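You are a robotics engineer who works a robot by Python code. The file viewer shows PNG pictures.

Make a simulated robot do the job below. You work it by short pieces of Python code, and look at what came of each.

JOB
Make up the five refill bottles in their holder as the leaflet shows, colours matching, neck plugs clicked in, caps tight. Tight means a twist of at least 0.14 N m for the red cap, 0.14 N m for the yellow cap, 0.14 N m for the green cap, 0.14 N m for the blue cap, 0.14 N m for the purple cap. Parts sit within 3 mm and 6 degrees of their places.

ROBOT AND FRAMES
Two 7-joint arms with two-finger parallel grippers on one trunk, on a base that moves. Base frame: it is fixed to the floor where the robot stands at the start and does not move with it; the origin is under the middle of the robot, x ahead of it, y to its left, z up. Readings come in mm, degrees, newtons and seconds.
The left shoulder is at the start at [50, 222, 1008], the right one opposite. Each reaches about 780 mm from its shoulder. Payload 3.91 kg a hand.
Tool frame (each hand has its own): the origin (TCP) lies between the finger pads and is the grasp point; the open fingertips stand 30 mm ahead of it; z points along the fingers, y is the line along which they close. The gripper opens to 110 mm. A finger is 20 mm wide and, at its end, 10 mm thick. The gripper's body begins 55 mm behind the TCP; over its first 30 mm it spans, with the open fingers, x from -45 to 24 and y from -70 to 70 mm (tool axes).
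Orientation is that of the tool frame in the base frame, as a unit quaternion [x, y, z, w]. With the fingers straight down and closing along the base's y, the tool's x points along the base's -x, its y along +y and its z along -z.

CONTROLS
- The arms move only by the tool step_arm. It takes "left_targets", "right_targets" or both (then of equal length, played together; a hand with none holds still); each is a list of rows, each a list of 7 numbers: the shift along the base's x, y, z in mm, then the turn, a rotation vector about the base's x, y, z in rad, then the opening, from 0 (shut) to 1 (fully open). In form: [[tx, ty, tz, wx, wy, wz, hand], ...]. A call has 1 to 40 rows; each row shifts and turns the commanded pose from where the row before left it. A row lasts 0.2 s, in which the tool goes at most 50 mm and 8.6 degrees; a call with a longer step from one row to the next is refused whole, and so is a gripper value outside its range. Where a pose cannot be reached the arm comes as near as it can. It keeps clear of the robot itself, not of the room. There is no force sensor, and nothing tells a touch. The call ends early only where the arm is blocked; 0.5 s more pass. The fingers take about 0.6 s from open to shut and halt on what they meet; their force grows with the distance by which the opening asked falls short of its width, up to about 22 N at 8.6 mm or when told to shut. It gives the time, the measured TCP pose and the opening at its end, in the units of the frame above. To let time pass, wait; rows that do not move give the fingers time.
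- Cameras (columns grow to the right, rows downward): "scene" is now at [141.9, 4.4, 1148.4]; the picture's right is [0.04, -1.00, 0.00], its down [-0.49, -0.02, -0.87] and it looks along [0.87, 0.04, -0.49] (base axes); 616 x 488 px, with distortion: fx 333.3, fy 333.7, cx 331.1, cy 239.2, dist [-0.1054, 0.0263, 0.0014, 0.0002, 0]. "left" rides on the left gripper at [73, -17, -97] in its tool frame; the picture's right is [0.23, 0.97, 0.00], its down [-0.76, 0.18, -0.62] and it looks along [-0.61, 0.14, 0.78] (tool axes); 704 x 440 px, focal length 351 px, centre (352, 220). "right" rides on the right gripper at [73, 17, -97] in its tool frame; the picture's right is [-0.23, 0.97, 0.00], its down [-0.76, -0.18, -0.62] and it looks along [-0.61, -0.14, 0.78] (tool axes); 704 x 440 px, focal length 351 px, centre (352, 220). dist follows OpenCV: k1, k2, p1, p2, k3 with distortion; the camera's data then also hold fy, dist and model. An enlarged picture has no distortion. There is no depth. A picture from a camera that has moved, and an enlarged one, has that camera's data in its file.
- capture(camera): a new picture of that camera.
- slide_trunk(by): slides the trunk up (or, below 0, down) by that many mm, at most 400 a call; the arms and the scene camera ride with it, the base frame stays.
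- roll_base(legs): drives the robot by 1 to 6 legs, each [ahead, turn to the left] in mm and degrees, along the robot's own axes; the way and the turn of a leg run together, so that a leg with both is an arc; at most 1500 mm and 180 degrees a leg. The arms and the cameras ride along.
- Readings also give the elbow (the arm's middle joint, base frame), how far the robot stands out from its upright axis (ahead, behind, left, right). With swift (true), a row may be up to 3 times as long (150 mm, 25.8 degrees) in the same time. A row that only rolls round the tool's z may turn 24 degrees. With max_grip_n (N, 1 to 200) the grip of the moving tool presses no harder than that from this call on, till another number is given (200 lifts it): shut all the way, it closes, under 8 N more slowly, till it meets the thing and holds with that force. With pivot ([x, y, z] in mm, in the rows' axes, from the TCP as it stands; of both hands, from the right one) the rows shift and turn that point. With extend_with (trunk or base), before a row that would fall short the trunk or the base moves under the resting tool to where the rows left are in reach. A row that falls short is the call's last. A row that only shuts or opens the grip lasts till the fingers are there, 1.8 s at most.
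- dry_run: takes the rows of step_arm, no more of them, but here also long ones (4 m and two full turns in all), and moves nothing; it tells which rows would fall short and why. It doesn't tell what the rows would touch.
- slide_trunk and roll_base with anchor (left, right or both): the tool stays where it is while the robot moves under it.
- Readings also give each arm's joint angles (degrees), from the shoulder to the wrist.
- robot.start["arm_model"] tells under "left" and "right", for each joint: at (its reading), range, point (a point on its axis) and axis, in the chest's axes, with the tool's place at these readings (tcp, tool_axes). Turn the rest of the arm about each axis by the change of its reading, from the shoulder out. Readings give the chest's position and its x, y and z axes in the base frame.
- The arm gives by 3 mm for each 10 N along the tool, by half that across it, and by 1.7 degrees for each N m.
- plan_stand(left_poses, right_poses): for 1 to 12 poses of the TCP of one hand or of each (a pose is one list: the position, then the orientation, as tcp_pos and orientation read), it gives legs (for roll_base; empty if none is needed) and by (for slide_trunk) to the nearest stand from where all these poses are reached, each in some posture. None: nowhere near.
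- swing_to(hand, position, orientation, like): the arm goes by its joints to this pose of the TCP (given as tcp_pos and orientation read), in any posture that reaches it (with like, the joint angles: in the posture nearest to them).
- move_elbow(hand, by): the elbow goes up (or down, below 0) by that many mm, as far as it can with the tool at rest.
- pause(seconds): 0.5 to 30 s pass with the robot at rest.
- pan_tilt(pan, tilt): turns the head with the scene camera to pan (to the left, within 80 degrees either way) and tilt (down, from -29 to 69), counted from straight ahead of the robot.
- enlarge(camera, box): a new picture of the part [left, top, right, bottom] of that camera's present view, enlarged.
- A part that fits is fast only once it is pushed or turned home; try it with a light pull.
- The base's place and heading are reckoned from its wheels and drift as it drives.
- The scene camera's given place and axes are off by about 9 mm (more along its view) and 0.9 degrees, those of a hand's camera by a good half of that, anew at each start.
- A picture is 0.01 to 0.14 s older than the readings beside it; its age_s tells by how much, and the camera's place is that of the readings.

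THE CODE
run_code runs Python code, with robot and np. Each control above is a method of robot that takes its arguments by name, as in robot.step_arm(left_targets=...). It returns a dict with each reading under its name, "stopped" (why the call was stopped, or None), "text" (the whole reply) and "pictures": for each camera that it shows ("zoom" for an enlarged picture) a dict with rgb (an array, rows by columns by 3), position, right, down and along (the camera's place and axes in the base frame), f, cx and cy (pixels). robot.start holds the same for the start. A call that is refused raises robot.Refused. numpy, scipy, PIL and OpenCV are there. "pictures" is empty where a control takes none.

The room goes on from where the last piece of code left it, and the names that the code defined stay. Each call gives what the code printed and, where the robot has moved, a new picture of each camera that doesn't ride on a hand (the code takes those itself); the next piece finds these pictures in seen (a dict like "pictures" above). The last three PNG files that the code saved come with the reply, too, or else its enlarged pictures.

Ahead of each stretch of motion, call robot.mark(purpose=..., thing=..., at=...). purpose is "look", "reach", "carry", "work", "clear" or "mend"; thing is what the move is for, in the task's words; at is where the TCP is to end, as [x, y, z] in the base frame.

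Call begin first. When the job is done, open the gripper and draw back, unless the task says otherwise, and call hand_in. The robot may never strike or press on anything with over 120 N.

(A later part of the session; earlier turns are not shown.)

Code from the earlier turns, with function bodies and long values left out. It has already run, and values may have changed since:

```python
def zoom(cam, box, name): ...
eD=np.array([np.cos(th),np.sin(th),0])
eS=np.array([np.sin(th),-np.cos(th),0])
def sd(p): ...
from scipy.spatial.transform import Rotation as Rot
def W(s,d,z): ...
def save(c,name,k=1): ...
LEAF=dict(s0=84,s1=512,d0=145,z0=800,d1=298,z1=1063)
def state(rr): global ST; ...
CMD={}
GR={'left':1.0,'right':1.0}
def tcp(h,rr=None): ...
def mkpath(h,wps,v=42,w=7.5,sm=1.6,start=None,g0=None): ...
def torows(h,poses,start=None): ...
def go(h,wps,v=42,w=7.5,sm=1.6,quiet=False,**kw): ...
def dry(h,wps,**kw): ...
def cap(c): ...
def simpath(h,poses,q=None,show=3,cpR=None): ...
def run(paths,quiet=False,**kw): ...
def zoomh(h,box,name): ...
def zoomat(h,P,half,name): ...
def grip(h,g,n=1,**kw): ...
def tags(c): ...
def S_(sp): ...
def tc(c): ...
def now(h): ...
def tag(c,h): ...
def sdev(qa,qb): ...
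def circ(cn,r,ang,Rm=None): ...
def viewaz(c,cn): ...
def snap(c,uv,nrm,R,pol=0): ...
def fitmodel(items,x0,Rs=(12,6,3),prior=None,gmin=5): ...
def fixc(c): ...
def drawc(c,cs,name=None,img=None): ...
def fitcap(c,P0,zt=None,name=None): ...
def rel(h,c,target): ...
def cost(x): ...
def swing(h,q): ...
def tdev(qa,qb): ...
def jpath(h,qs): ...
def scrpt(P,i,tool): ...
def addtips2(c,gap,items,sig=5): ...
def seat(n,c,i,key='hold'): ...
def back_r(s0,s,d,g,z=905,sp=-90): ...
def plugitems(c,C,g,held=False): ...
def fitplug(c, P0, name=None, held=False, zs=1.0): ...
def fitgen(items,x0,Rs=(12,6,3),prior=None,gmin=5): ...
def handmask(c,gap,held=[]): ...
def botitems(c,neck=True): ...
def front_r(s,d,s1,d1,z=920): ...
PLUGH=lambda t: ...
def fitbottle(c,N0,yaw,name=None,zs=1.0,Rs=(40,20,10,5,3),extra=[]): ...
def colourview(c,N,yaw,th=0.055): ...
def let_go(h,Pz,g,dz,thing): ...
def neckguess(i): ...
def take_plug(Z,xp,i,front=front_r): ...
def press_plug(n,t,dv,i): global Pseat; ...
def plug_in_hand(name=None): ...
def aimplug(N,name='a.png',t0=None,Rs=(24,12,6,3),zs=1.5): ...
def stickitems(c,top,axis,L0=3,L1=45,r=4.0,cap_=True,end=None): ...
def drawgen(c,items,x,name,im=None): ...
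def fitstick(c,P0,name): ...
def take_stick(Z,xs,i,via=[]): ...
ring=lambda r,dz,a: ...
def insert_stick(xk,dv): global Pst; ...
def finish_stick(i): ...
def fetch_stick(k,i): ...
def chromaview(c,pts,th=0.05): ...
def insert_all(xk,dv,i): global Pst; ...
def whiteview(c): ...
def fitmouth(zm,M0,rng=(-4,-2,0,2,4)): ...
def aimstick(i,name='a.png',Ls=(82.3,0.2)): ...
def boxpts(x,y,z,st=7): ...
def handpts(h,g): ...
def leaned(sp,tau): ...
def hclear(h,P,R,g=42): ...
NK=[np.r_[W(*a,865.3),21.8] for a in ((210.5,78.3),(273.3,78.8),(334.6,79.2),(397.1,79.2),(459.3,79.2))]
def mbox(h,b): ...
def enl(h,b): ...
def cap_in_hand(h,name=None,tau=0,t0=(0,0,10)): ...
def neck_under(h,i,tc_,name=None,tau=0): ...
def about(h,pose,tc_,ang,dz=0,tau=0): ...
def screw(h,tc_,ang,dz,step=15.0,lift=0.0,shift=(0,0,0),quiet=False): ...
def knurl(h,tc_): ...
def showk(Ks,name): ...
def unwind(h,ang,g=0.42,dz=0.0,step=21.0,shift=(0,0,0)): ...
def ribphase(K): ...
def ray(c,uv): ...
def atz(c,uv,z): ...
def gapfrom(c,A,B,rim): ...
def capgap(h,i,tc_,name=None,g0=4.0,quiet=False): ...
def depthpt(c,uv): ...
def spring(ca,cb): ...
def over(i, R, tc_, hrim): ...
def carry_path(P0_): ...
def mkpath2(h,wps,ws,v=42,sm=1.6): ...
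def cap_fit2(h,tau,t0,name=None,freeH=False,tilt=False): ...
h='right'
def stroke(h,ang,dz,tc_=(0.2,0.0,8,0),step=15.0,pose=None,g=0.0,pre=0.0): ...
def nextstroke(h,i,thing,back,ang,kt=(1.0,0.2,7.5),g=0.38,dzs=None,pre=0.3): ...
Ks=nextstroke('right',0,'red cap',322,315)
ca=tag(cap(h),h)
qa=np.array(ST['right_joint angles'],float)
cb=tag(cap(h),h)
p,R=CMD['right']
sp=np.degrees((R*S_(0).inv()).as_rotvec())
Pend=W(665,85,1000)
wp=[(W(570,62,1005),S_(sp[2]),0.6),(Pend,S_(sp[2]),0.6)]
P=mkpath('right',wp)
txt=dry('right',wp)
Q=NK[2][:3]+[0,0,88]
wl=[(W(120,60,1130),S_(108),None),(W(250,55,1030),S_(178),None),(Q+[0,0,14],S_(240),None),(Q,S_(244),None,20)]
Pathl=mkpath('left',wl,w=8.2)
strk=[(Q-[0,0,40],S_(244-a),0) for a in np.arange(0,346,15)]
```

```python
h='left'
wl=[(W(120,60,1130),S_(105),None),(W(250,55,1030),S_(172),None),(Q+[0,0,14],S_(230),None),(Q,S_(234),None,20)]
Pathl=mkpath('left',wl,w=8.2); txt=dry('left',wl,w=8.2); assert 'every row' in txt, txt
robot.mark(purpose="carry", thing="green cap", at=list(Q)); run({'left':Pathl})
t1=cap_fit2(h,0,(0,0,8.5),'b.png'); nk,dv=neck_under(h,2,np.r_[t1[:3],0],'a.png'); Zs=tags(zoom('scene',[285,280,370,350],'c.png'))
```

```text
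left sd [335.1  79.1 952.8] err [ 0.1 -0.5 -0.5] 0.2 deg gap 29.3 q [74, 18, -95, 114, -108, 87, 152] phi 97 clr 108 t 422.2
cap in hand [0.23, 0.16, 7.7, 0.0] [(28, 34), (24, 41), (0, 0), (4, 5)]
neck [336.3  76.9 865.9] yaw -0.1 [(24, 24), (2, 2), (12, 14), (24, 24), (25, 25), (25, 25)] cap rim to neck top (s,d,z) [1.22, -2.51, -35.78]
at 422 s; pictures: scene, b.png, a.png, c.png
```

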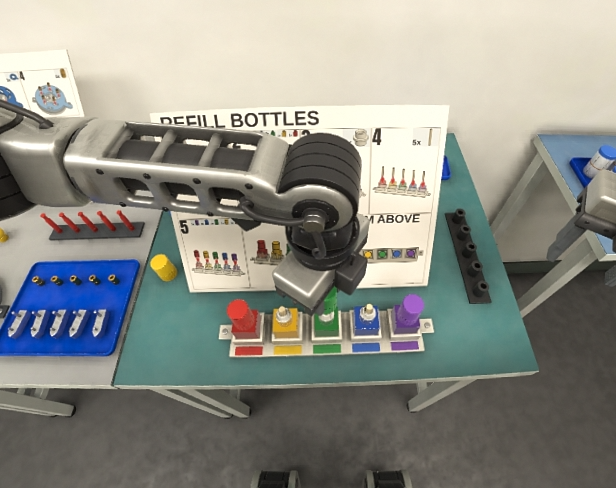

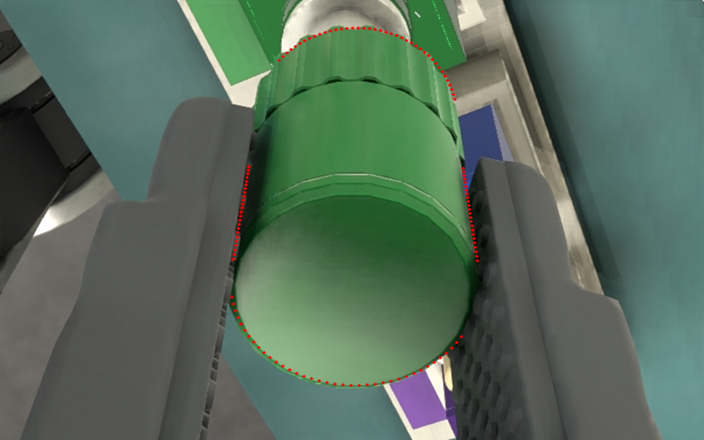

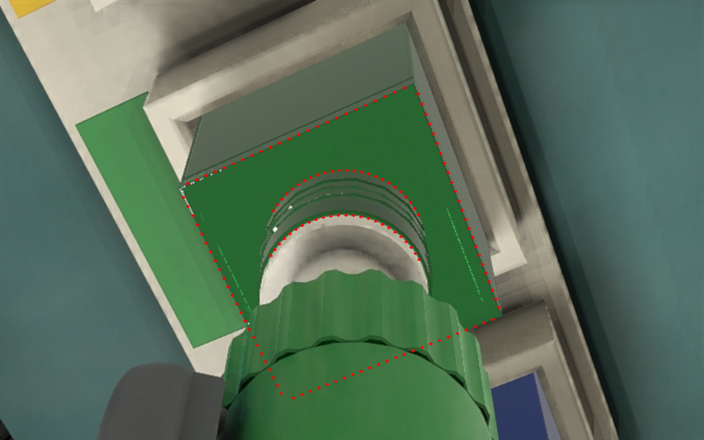

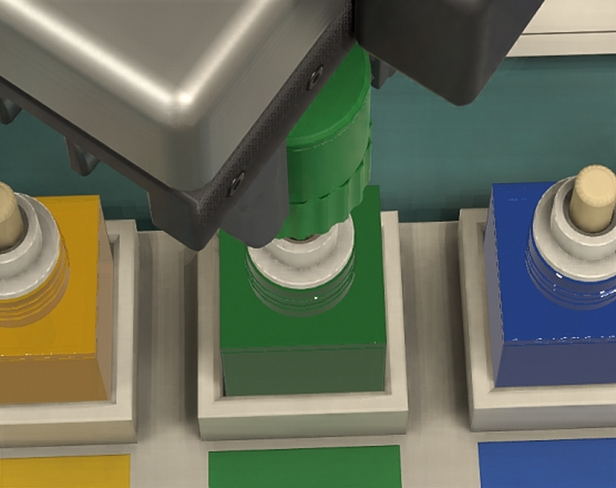

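```python
P=CMD[h][0]+dv+[0,0,6]
robot.mark(purpose="carry", thing="green cap", at=list(P))
go(h,[(P+[0,0,20],None,None,10),(P,None,None,10)],sm=1.0)
Zs=tags(zoom('scene',[290,290,365,350],'c.png'))
nk,dv=neck_under(h,2,np.r_[t1[:3],0],'a.png')
```

```text
left sd [335.3  77.7 924.2] err [0.7 0.9 0.7] 0.3 deg gap 29.3 q [72, 18, -97, 111, -111, 85, 151] phi 97 clr 94 t 423.5
neck [336.9  76.4 866.7] yaw 0.1 [(24, 24), (1, 1), (8, 8), (24, 24), (19, 19), (0, 0)] cap rim to neck top (s,d,z) [1.59, -1.69, -6.37]
at 424 s; pictures: scene, c.png, a.png
```

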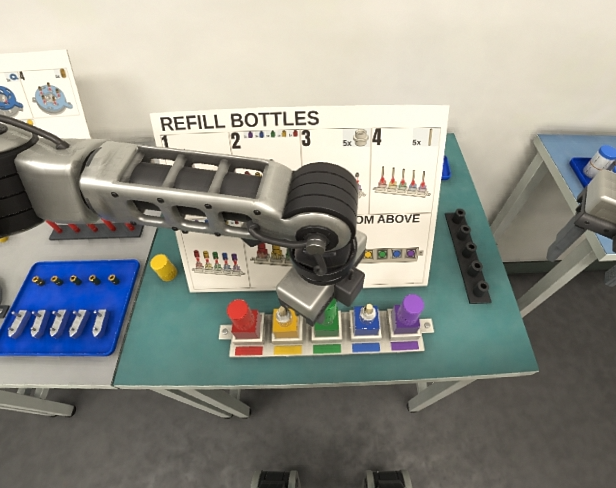

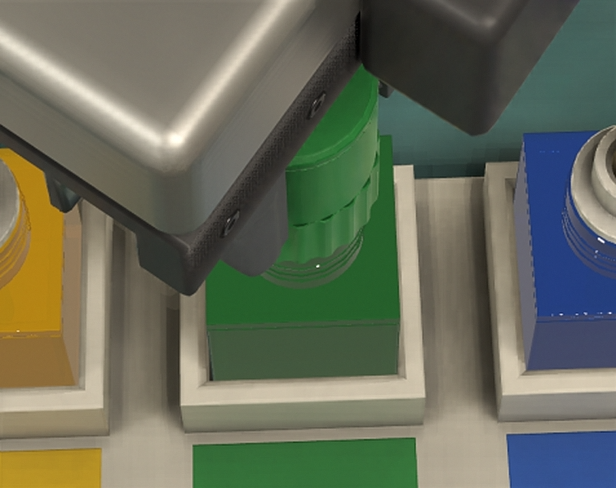

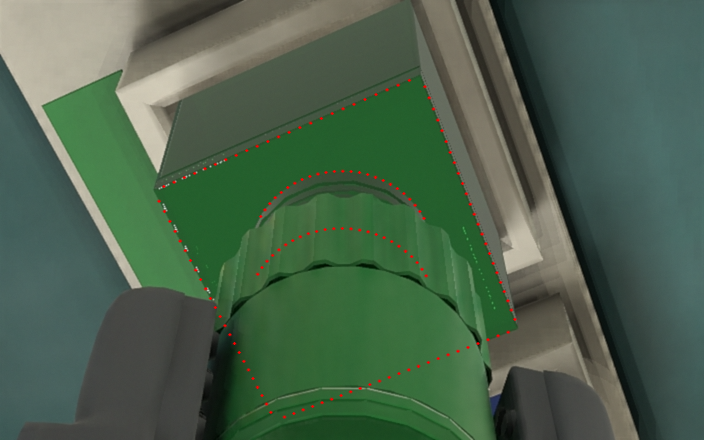

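```python
P0=CMD[h][0]+dv*[0.9,0.9,1]
robot.mark(purpose="carry", thing="green cap", at=list(P0-[0,0,6.5]))
go(h,[(P0+[0,0,4.5],None,None,3),(P0-[0,0,6.5],None,None,4)],sm=1.0)
t2=cap_fit2(h,0,t1,None); nk,dv=neck_under(h,2,np.r_[t2[:3],0],None); capgap(h,2,t2,'a.png')
print(tcp(h)[0]-CMD[h][0]); Zs=tags(zoom('scene',[290,290,365,350],'c.png'))
```

```text
left sd [337.3  76.  912.5] err [0.8 0.2 1.8] 0.2 deg gap 29.3 q [70, 17, -98, 110, -113, 84, 151] phi 97 clr 90 t 424.7
cap in hand [0.12, -0.0, 8.04, 0.0] [(24, 34), (21, 41), (0, 0), (6, 6)]
neck [338.1  75.8 863.6] yaw -0.0 [(24, 24), (0, 0), (6, 6), (23, 24), (0, 0), (0, 0)] cap rim to neck top (s,d,z) [0.9, -0.4, 2.63]
bottle [338.1  75.8 863.6] yaw -0.0 [24, 0, 6, 23] gap 9.8 (start 11.0) [(28, 49)]
[ 1.7 -0.1  1.2]
at 425 s; pictures: scene, a.png, c.png
```

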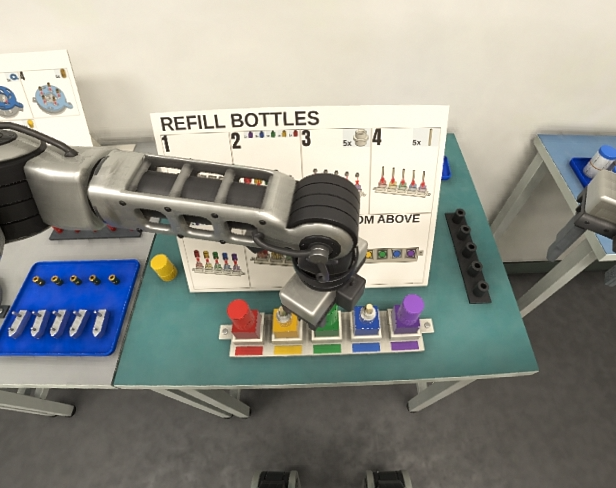

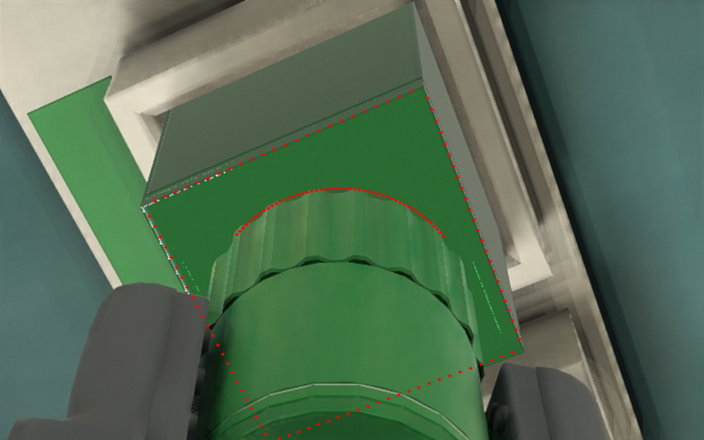

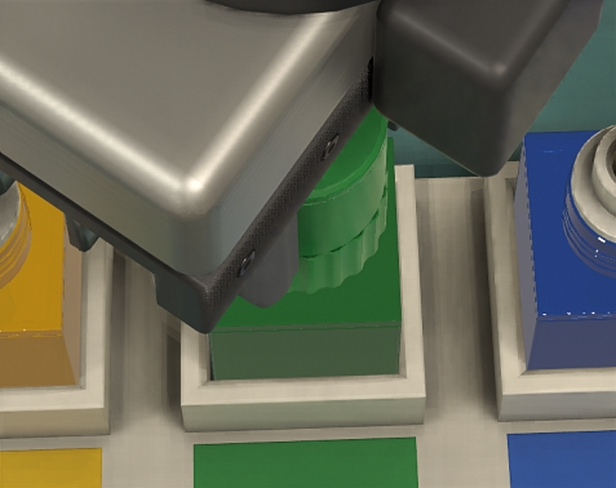

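```python
p,R=CMD[h]; P=stroke(h,303,2.1,tc_=(0.0,0,8,0),pose=(p-0.7*eS,R),pre=0.5); simpath(h,P,show=6)
txt=robot.dry_run(left_targets=torows(h,P))['text']; assert 'every row' in txt, txt
robot.mark(purpose="work", thing="green cap", at=list(P[-1][0]))
Ks=[knurl(h,(0.6,0,8))]; run({h:P}); Ks.append(knurl(h,(0.6,0,8))); showk(Ks,'k.png'); capgap(h,2,t2,'a.png')
```

```text
[337.  75. 910.] [  78.   16. -107.  110. -108.   76.   75.] e 0.0 clr 72 phi 88
[337.  75. 909.] [  85.   13. -114.  110. -104.   69.  -10.] e 0.0 clr 89 phi 79
[337.  75. 908.] [  91.   11. -119.  110. -100.   62.  -95.] e 0.0 clr 89 phi 71
[337.  75. 908.] [  93.    9. -122.  110.  -98.   59. -145.] e 0.0 clr 89 phi 67
min clr 71
left sd [337.2  76.  909.5] err [ 1.  -0.3  1.4] 0.3 deg gap 29.3 q [93, 9, -122, 110, -98, 60, -145] phi 67 clr 88 t 429.6
bottle [337.8  76.6 864.2] yaw -0.3 [7, 0, 18, 24] gap 7.2 (start 7.1) [(19, 49)]
at 430 s; pictures: scene, k.png, a.png
```

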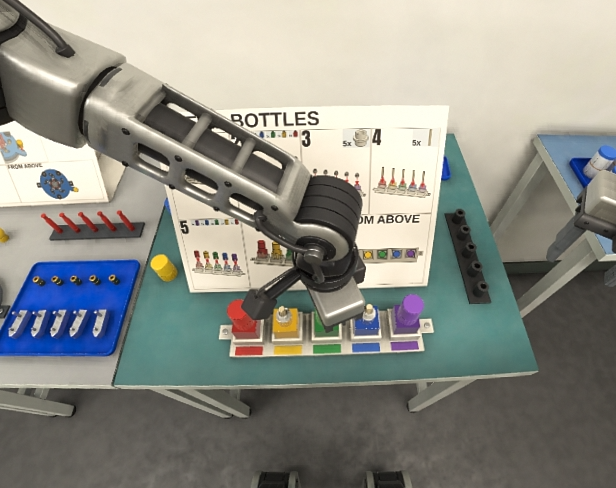

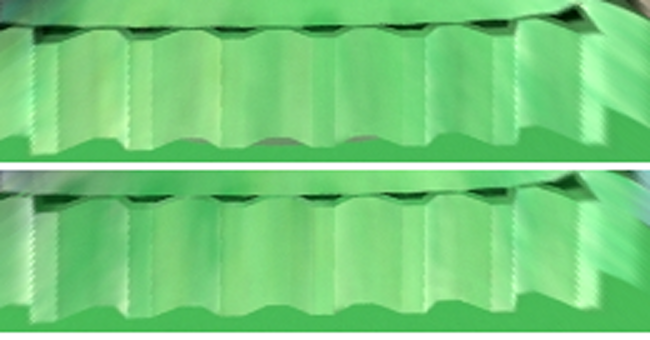

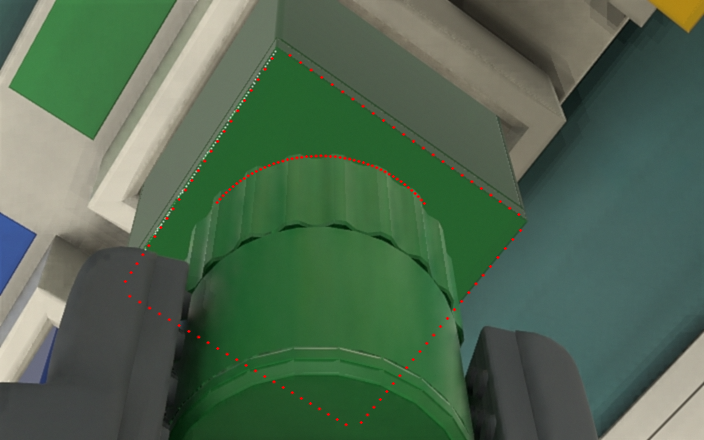

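```python
Ks=nextstroke('left',2,'green cap',303,303,kt=(0.6,0,8))
```

```text
left sd [337.7  75.3 907.7] err [ 0.5 -1.  -0.4] 0.2 deg gap 42.1 q [70, 17, -99, 110, -113, 83, 151] phi 97 clr 87 t 433.4
cap in hand [1.22, -0.15, 5.02, 0.0] [(28, 38), (17, 41), (23, 24), (24, 24)]
bottle [338.8  75.1 861.6] yaw 0.0 [24, 0, 6, 24] gap 8.4 (start 7.6) [(21, 48)]
left sd [336.3  74.9 907.6] err [-0.6 -0.7  0.9] 0.3 deg gap 29.1 q [93, 8, -123, 110, -99, 58, -145] phi 66 clr 85 t 438.9
bottle [336.6  75.5 866.4] yaw -1.9 [7, 0, 18, 24] gap 4.8 (start 3.4) [(20, 46)]
at 439 s; pictures: scene, g0.png, k.png, g1.png
```

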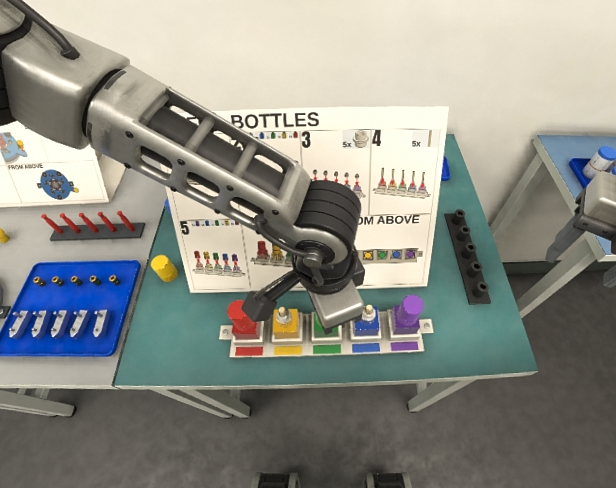

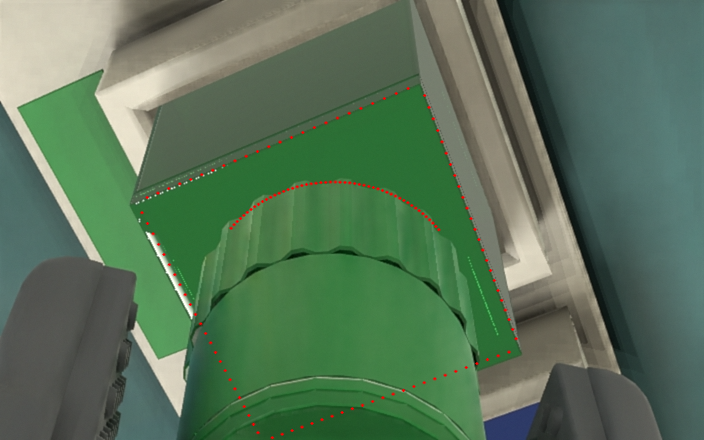

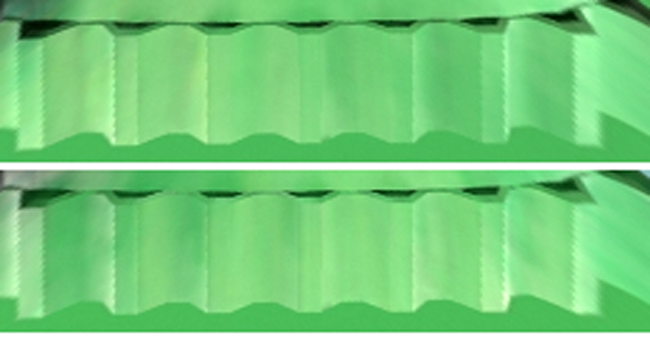

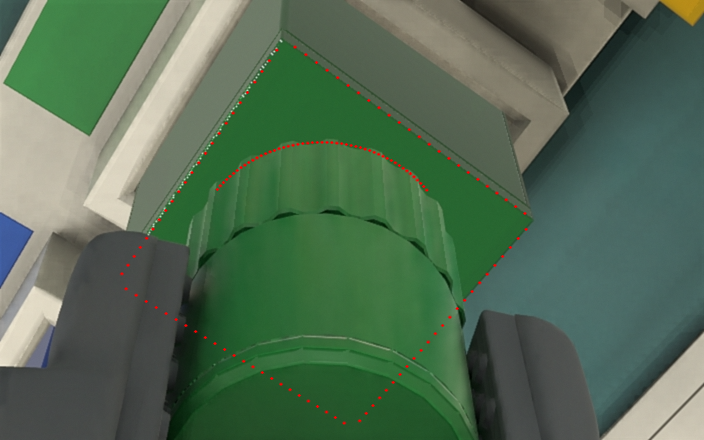

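```python
Ks=nextstroke('left',2,'green cap',303,303,kt=(0.6,0,8))
```

```text
left sd [335.8  77.  905.2] err [ 1.2  0.6 -1.5] 0.1 deg gap 41.8 q [70, 18, -99, 110, -113, 83, 151] phi 97 clr 86 t 442.8
cap in hand [-0.04, -0.64, 4.97, 0.0] [(29, 38), (16, 41), (19, 24), (22, 24)]
bottle [336.4  76.  865.4] yaw -1.8 [24, 2, 6, 24] gap 5.2 (start 4.6) [(23, 50)]
left sd [336.6  75.5 905.4] err [ 0.7 -0.4  0. ] 0.2 deg gap 29.0 q [93, 8, -123, 109, -99, 59, -144] phi 67 clr 87 t 448.2
bottle [337.5  76.2 867.5] yaw -0.2 [6, 0, 15, 24] gap 1.6 (start -1.5) [(19, 42)]
at 448 s; pictures: scene, g0.png, k.png, g1.png
```

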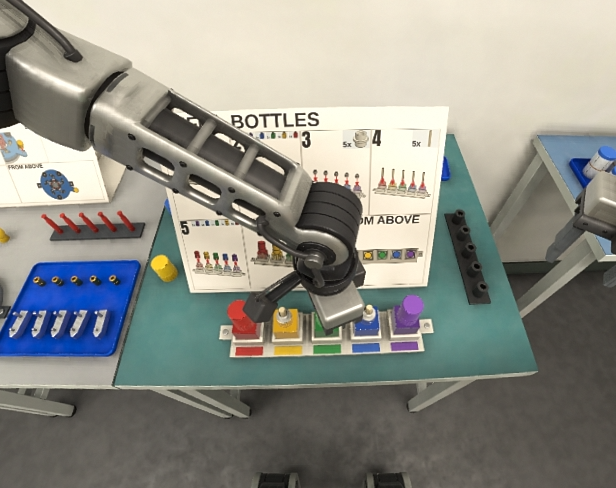

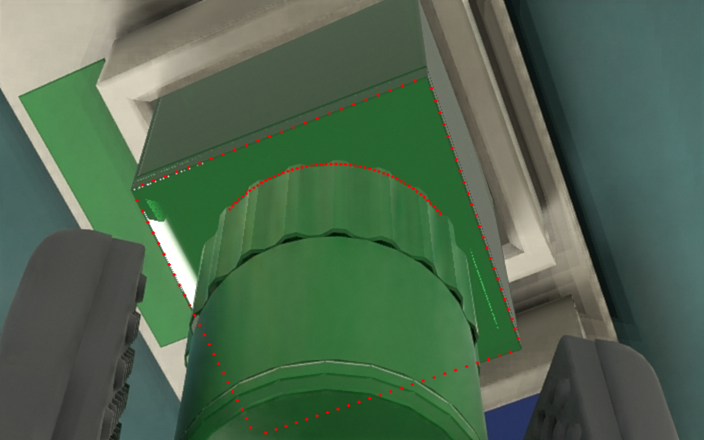

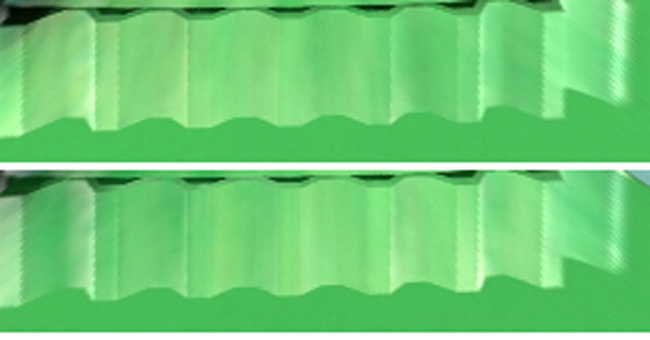

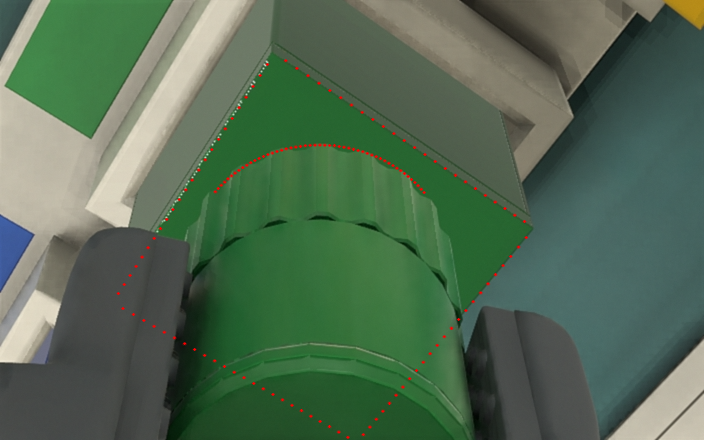

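```python
Ks=nextstroke('left',2,'green cap',280,243,kt=(0.6,0,8),dzs=1.2)
```

```text
left sd [337.3  76.2 905.3] err [ 1.6 -0.8 -0.1] 0.1 deg gap 42.2 q [72, 17, -101, 110, -112, 81, 129] phi 94 clr 88 t 451.9
cap in hand [1.37, -1.92, 6.73, 0.0] [(31, 38), (25, 41), (23, 24), (23, 24)]
bottle [335.7  75.6 866.5] yaw 0.0 [24, 6, 1, 16] gap 2.0 (start 1.8) [(15, 51)]
left sd [335.2  76.  903.9] err [ 0.7 -0.4 -0.8] 0.2 deg gap 29.0 q [91, 10, -121, 110, -100, 60, -108] phi 69 clr 86 t 456.5
bottle [335.9  77.5 866. ] yaw -1.4 [0, 3, 24, 18] gap -0.1 (start -2.7) [(21, 44)]
at 456 s; pictures: scene, g0.png, k.png, g1.png
```

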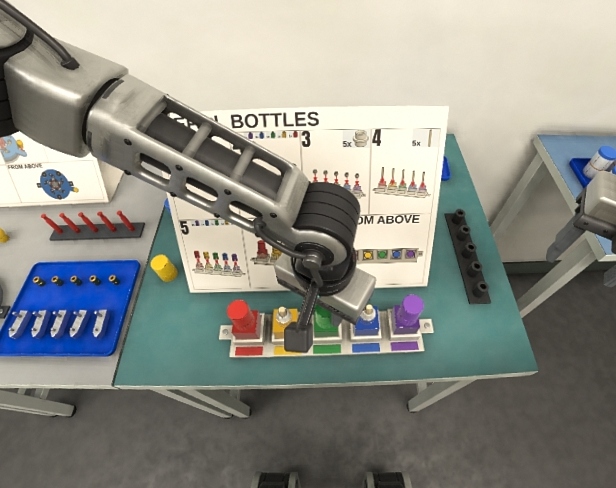

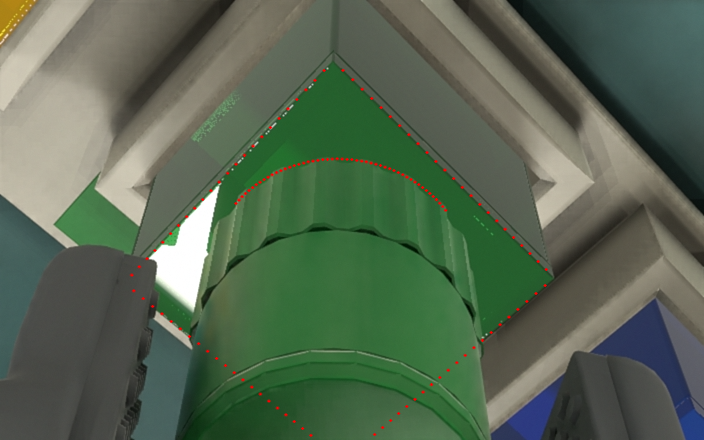

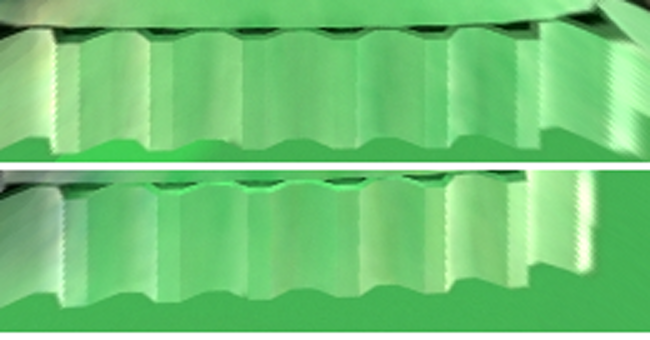

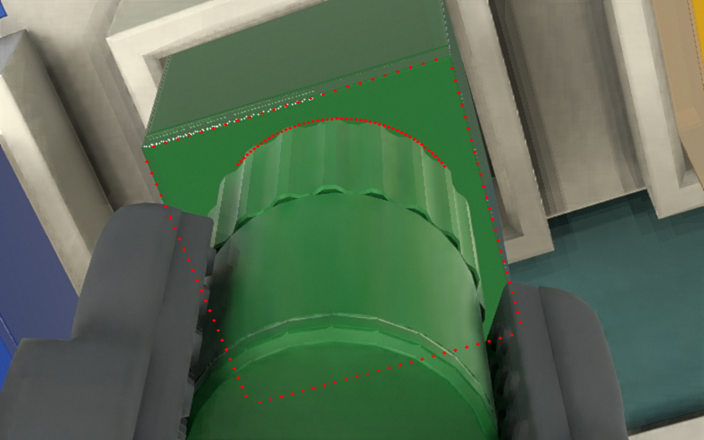

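```python
robot.mark(purpose="work", thing="green cap", at=list(CMD[h][0]))
run({h:stroke(h,27,0,tc_=(0,0,8,0),step=10)}); Ks.append(knurl(h,(0.6,0,8))); showk(Ks,'k.png')
ca=tag(cap(h),h); qa=np.array(ST[h+'_joint angles'],float); save(ca['rgb'],'full.png')
```

```text
left sd [335.9  75.9 905.2] err [ 0.9 -1.1  0.4] 0.2 deg gap 29.3 q [93, 8, -123, 110, -99, 58, -134] phi 66 clr 86 t 457.5
at 458 s; pictures: scene, k.png, full.png
```

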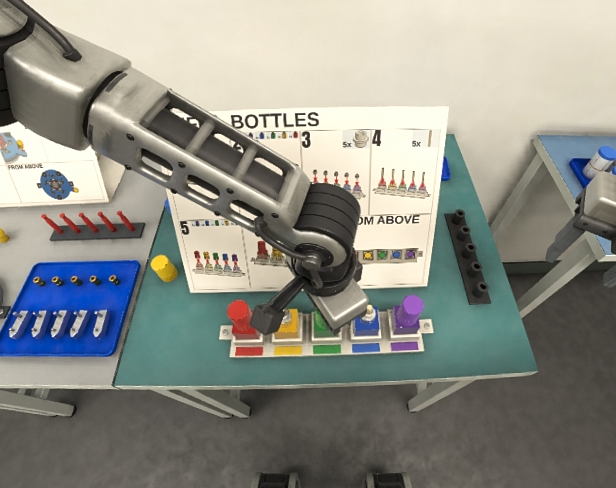

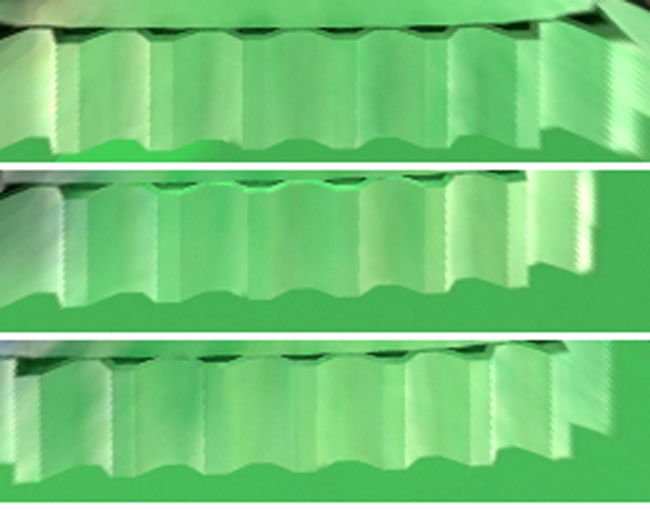

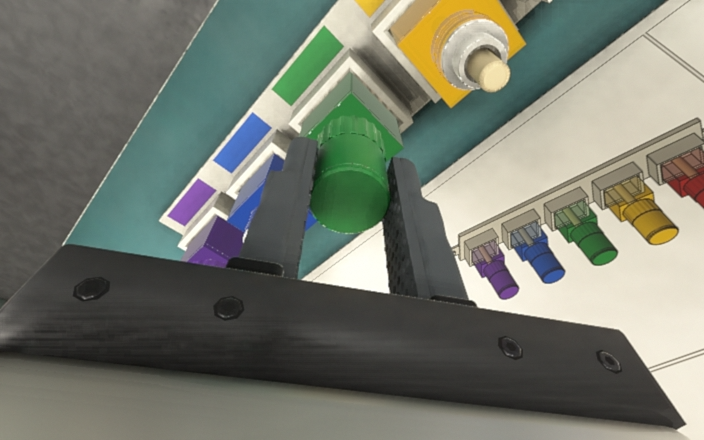

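```python
robot.mark(purpose="clear", thing="green cap", at=list(CMD[h][0]+[0,0,60]))
grip(h,0.38); cb=tag(cap(h),h); spring(ca,cb); print(np.round(np.array(ST[h+'_joint angles'])-qa,2))
Zy=tags(zoom('scene',[130,190,260,300],'c.png'))
Zy2=tags(zoom('scene',[135,240,200,295],'b.png'))
c=fixc(Zy2)
```

```text
left sd [334.9  75.7 904.4] err [ 0.4 -0.3 -0.3] 0.5 deg gap 42.0 q [93, 8, -123, 110, -99, 58, -134] phi 66 clr 87 t 458.1
138 pts turn 0.03 0.11 -0.57 shift [-0.3 -0.3  1.1] med 0.08 twist ~0.34 Nm
[ 0.2  0.   0.   0.2  0.1  0.1 -0.4]
at 458 s; pictures: scene, c.png, b.png
```

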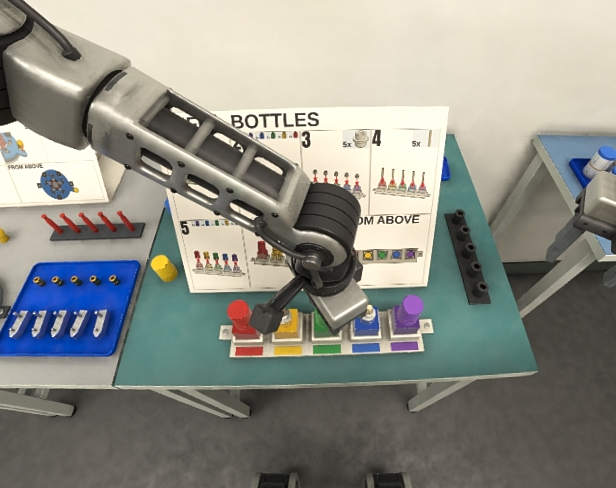

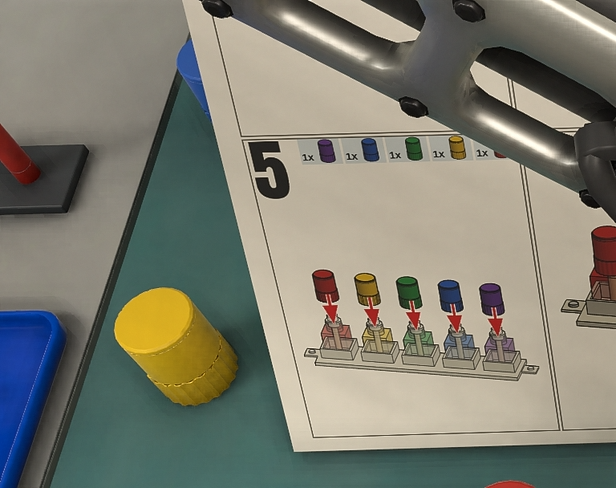

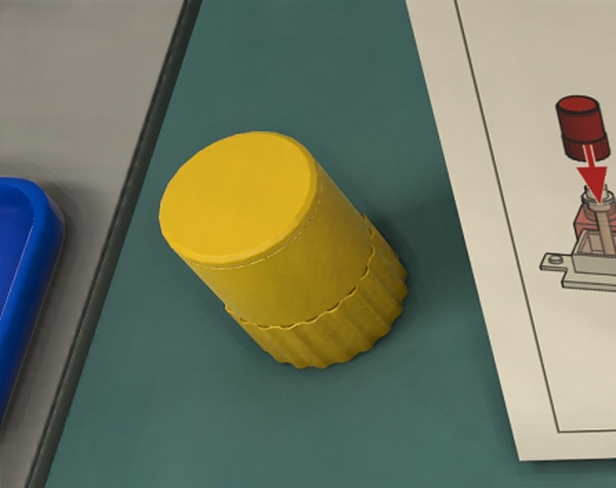

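```python
c=fixc(Zy2); xy_=fitcap(Zy2,atz(c,(240,197),845.5),name='b.png')
print('leaf corner',sd(atz(c,(520,461),802)))
cy=fixc(Zy)
for uv in [(294,451),(240,230),(186,10)]: print('edge',sd(depthpt(cy,(uv[0]+1.5,uv[1]))))
xr_=fitcap(tags(zoom('scene',[380,285,440,340],'a.png')),NK[4][:3]+[0,0,29.5],name='a.png')
for tau in (-8,-4,0):
    o=[]
    for sp in range(225,331,15):
        R=leaned(sp,tau); P=W(sd(xy_)[0],sd(xy_)[1],834)-R.apply([0,0,21]); o.append('%d:%d'%(sp,hclear('left',P,R)))
    print(tau,o)
```

```text
cap top [ 44.7 188.8 847.7] [(43, 43), (33, 35)]
leaf corner [ 91.9 150.6 802. ]
edge [ 98.4 144.6 815. ]
edge [ 52.3 253.3 815. ]
edge [ -4.6 387.  815. ]
cap top [457.7  74.9 898.1] [(43, 43), (20, 35)]
-8 ['225:0', '240:-1', '255:6', '270:16', '285:21', '300:22', '315:19', '330:12']
-4 ['225:-1', '240:-1', '255:-1', '270:10', '285:15', '300:16', '315:13', '330:6']
0 ['225:0', '240:-1', '255:-1', '270:4', '285:9', '300:10', '315:7', '330:0']
at 458 s; pictures: b.png, a.png
```

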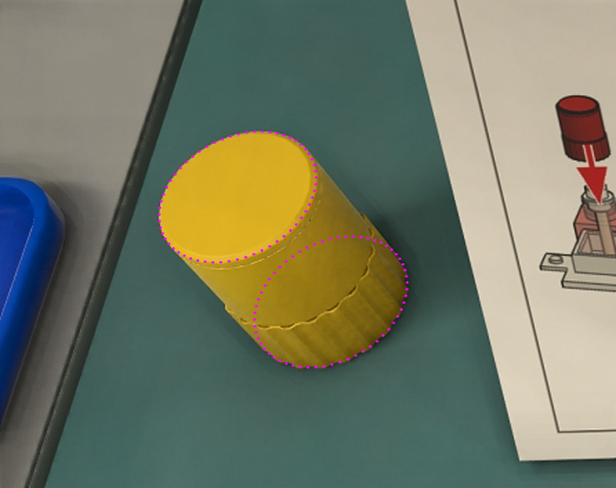

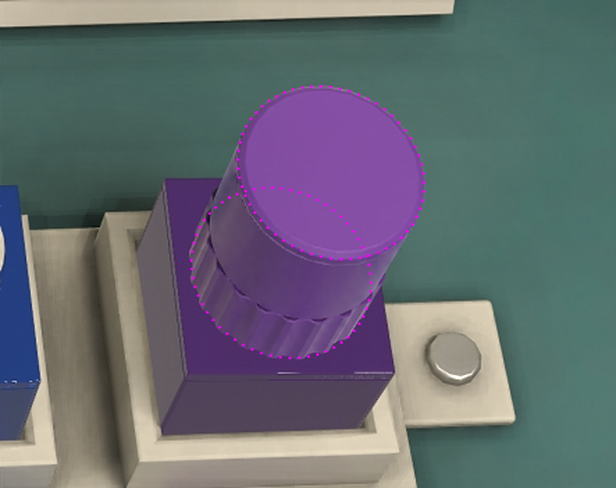

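```python
LEAF['s0']=93.5
TY=-11; Ry=leaned(290,TY); xy0=W(43.5,190,845.5)
Py=xy0-[0,0,11]-Ry.apply([0,0,21]); Hy=Py-Ry.apply([0,0,72]); print(sd(Py),sd(Hy),hclear(h,Py,Ry),hclear(h,Hy,Ry))
p,R=CMD[h]; sp=np.degrees((R*S_(0).inv()).as_rotvec())[2]; print(sp)
wl=[(p+[0,0,52],None,0.38,30),(W(240,65,972),S_(sp+95),0.42),(W(130,70,972),S_(sp+190),0.44),(W(35,100,960),leaned(sp+285,-6),0.46),(W(18,160,945),leaned(280,TY),0.46),(Hy,Ry,0.46)]
P=mkpath(h,wl,w=8.45); print(len(P)); simpath(h,P+mkpath(h,[(Py,None,0.42)],start=(Hy,Ry),v=24),show=5); print([round(hclear(h,a,b)) for a,b,c_ in P])
txt=robot.dry_run(left_targets=torows(h,P[1::2]+[P[-1],(Py,Ry,0.42)]))['text']; print(txt)
```

```text
[ 39.7 188.6 855.1] [ 26.8 183.9 925.8] 24.74802043196739 51.94418768735187
-58.99999999999999
45
[314.  73. 960.] [ 100.   15. -119.  118.  -93.   62. -115.] e 0.0 clr 117 phi 66
[272.  69. 967.] [ 102.   24. -121.  125.  -96.   63.  -75.] e 0.0 clr 124 phi 67
[229.  65. 972.] [ 103.   33. -122.  130.  -98.   64.  -37.] e 0.0 clr 130 phi 68
[181.  68. 972.] [ 103.   45. -124.  133. -100.   66.   -4.] e 0.0 clr 128 phi 70
[132.  70. 972.] [ 104.   58. -126.  134. -102.   68.   28.] e 0.0 clr 121 phi 73
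[ 90.  83. 967.] [ 104.   66. -126.  130.  -98.   69.   56.] e 0.0 clr 87 phi 74
[ 48.  96. 962.] [ 104.   73. -126.  123.  -94.   69.   83.] e 0.0 clr 107 phi 75
[ 26. 132. 952.] [ 102.   74. -125.  114.  -88.   63.  113.] e 0.0 clr 81 phi 74
[ 27. 184. 926.] [  97.   67. -124.  104.  -87.   53.  145.] e 0.0 clr 46 phi 69
[ 40. 189. 855.] [  87.   59. -126.   96.  -89.   42.  146.] e 0.1 clr 28 phi 62
min clr 28
[77, 89, 98, 102, 105, 109, 114, 119, 124, 126, 124, 122, 120, 119, 116, 114, 113, 112, 112, 112, 112, 111, 110, 111, 111, 110, 103, 97, 95, 90, 87, 92, 102, 96, 93, 91, 88, 83, 75, 69, 65, 64, 60, 55, 52]
every row is in reach
at 458 s; pictures: scene
```

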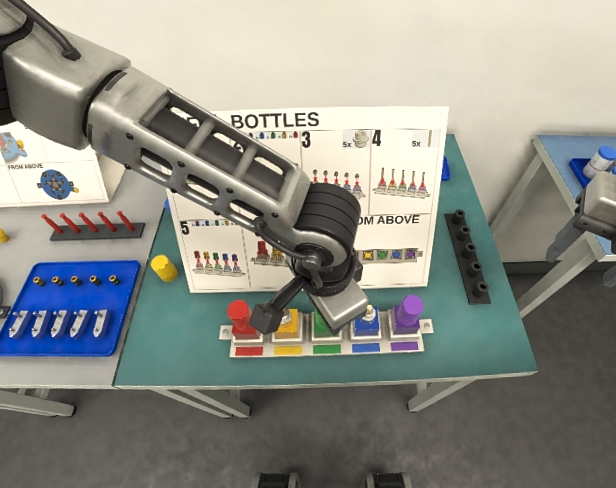

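```python
robot.mark(purpose="clear", thing="green cap", at=list(P[4][0])); run({h:P[:5]},quiet=True)
robot.mark(purpose="reach", thing="yellow cap", at=list(Hy)); run({h:P[5:]})
L61=tag(cap(h),h); save(L61['rgb'],'full.png')
Z61=zoomat(h,xy0-[0,0,22],60,'a.png'); xy1=fitcap(Z61,xy0,name='a.png')
Zs=tags(zoom('scene',[285,280,370,350],'c.png'))
```

```text
left sd [ 25.4 181.9 924.3] err [-2.4  0.5 -1.5] 0.2 deg gap 49.9 q [91, 68, -118, 104, -89, 55, 145] phi 72 clr 47 t 468.0
cap top [ 46.6 188.8 845.3] [(43, 43), (26, 35)]
at 468 s; pictures: scene, full.png, a.png, c.png
```

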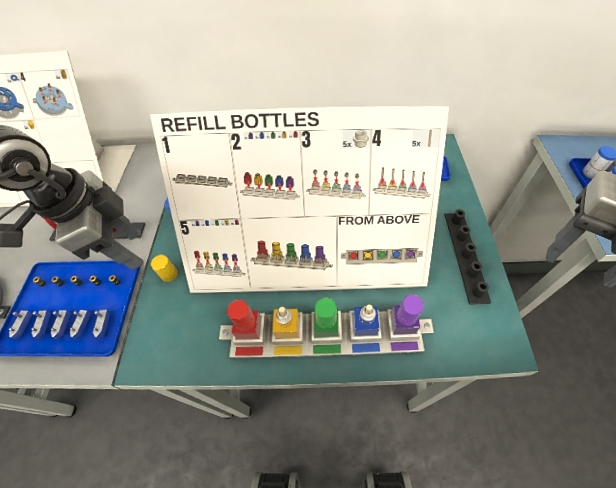

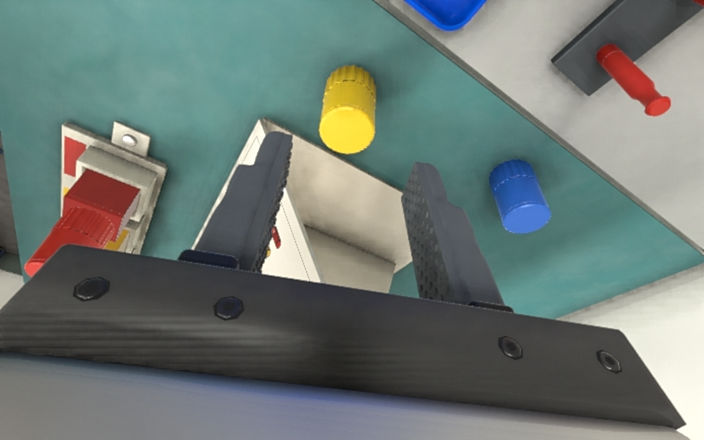

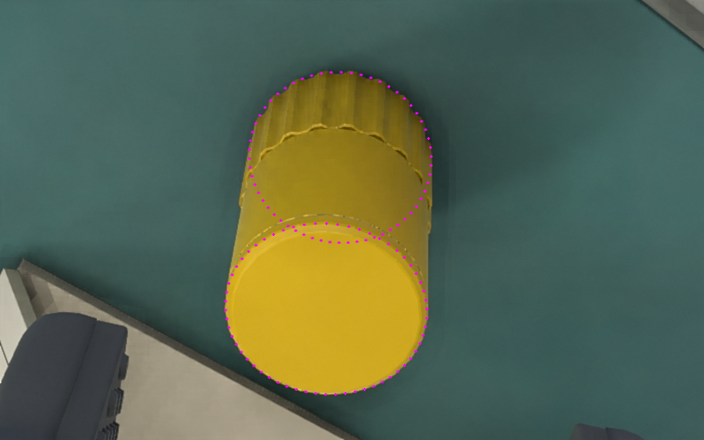

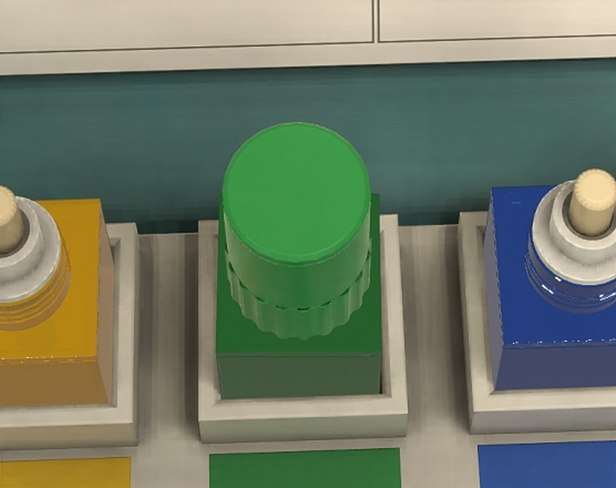

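```python
c=fixc(L61); print('leaf corner',sd(atz(c,(261,119),803)))
Zb=zoomh(h,[440,140,600,245],'b.png'); xb0=fitcap(Zb,atz(c,(526,218),845.5),name='b.png')
Py=rel(h,Z61,xy1-[0,0,11.5]-Ry.apply([0,0,21])); LEAF['s0']=min(sd(atz(c,(261,119),803))[0],96.6); print(sd(Py),hclear(h,Py,Ry))
assert hclear(h,Py,Ry)>14
robot.mark(purpose="reach", thing="yellow cap", at=list(Py))
go(h,[(Py,None,0.42)],v=24,quiet=True); grip(h,0)
assert 27<ST[h+'_finger_gap']<32
tcy=np.array([0,0,21.])-Rot.from_euler('y',-TY,degrees=True).apply([0,0,11.5]); print(tcy)
ty=cap_fit2(h,TY,tcy,'a.png')
```

```text
leaf corner [ 97.6 149.7 803. ]
cap top [ 36.  326.7 845.7] [(43, 43), (34, 35)]
[ 44.2 189.4 855.8] 23.36297165568127
left sd [ 42.  190.5 855.3] err [ 0.1  2.4 -0.6] 0.1 deg gap 29.7 q [83, 60, -120, 96, -91, 45, 146] phi 65 clr 28 t 469.9
[-2.2  0.   9.7]
cap in hand [-0.78, -0.29, 9.57, 0.0] [(32, 35), (29, 41), (0, 0), (6, 6)]
at 470 s; pictures: scene, b.png, a.png
```

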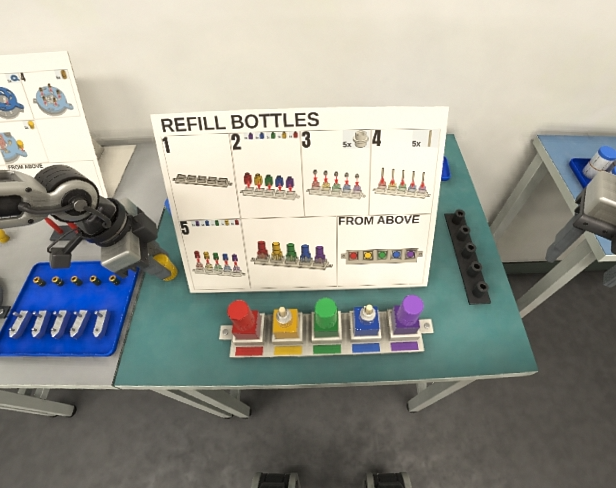

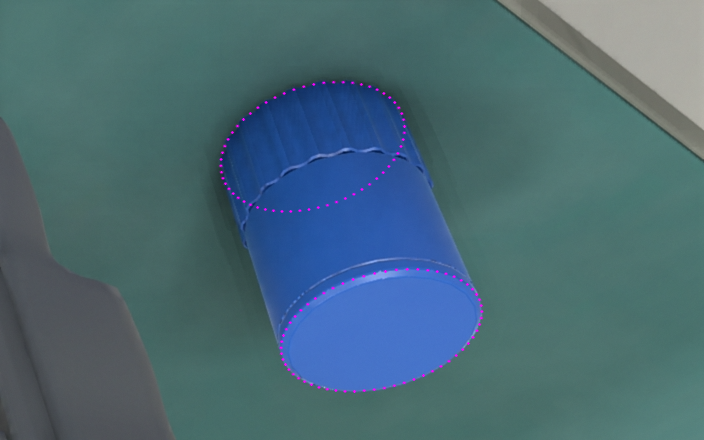

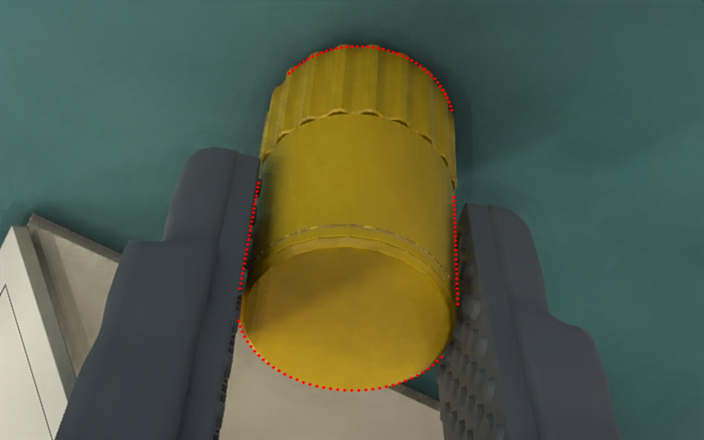

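```python
OFFL=1.6*eS-2.6*eD
Re=leaned(248,TY); Q=over(1,Re,ty,35)+OFFL; P0_=CMD[h][0]
wl=[(P0_+[0,0,22]-3*eS,Ry,None,14),(W(32,150,925),leaned(287,TY),None),(W(60,78,965),leaned(278,TY),None),(W(190,68,975),leaned(260,TY),None),(Q+[0,0,12],Re,None),(Q,Re,None,14)]
P=mkpath(h,wl); Qs=Q-[0,0,41]; strk=stroke(h,170,1.2,tc_=np.r_[ty[:3],0],pose=(Qs,Re),step=8.3)
simpath(h,P+mkpath(h,[(Qs,None,None)],start=(Q,Re))+strk,show=4); print([round(hclear(h,a,b)) for a,b,c_ in P+strk])
txt=robot.dry_run(left_targets=torows(h,P+[(Qs,Re,0)]+strk[1::2]))['text']; print(txt); assert 'every row' in txt and min(hclear(h,a,b) for a,b,c_ in P+strk)>18
robot.mark(purpose="carry", thing="yellow cap", at=list(Q)); run({h:P})
t1=cap_fit2(h,TY,ty,'b.png'); nk,dv=neck_under(h,1,np.r_[t1[:3],0],'a.png',tau=TY); Zs=tags(zoom('scene',[245,280,330,350],'c.png'))
```

```text
[ 37. 147. 923.] [  93.   72. -120.  112.  -93.   55.  147.] e 0.0 clr 58 phi 73
[138.  72. 971.] [  97.   66. -118.  134.  -99.   62.  156.] e 0.0 clr 124 phi 78
[272.  77. 957.] [  91.   35. -113.  123.  -97.   61.  158.] e 0.0 clr 113 phi 77
[273.  77. 912.] [  86.   33. -116.  119. -103.   57.  158.] e 0.0 clr 90 phi 77
[273.  78. 912.] [  88.   29. -117.  115.  -95.   59.  126.] e 0.0 clr 76 phi 75
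[275.  79. 912.] [  89.   25. -118.  111.  -90.   63.   93.] e 0.1 clr 48 phi 74
[276.  78. 911.] [  90.   20. -119.  109.  -90.   68.   64.] e 0.0 clr 46 phi 72
[277.  77. 911.] [  91.   16. -120.  110.  -93.   70.   38.] e 0.0 clr 72 phi 70
[277.  76. 911.] [  93.   13. -123.  113.  -98.   70.   13.] e 0.0 clr 90 phi 68
[277.  75. 911.] [  94.   13. -124.  115. -101.   69.    4.] e 0.1 clr 90 phi 67
min clr 27
[25, 29, 41, 55, 71, 93, 104, 108, 111, 109, 103, 97, 95, 75, 76, 78, 72, 62, 54, 49, 45, 44, 45, 47, 47, 49, 53, 60, 68, 75, 74, 74, 74, 75, 74]
every row is in reach
left sd [272.9  76.8 950.4] err [-0.5 -0.5 -2.7] 0.3 deg gap 29.7 q [91, 34, -114, 123, -99, 60, 159] phi 77 clr 109 t 472.8
cap in hand [-0.71, -0.38, 9.39, 0.0] [(33, 34), (27, 41), (0, 0), (4, 6)]
neck [274.7  76.4 865.5] yaw -0.1 [(24, 24), (1, 1), (21, 21), (24, 24), (25, 25), (25, 25)] cap rim to neck top (s,d,z) [-0.42, 0.65, -32.25]
at 473 s; pictures: scene, b.png, a.png, c.png
```

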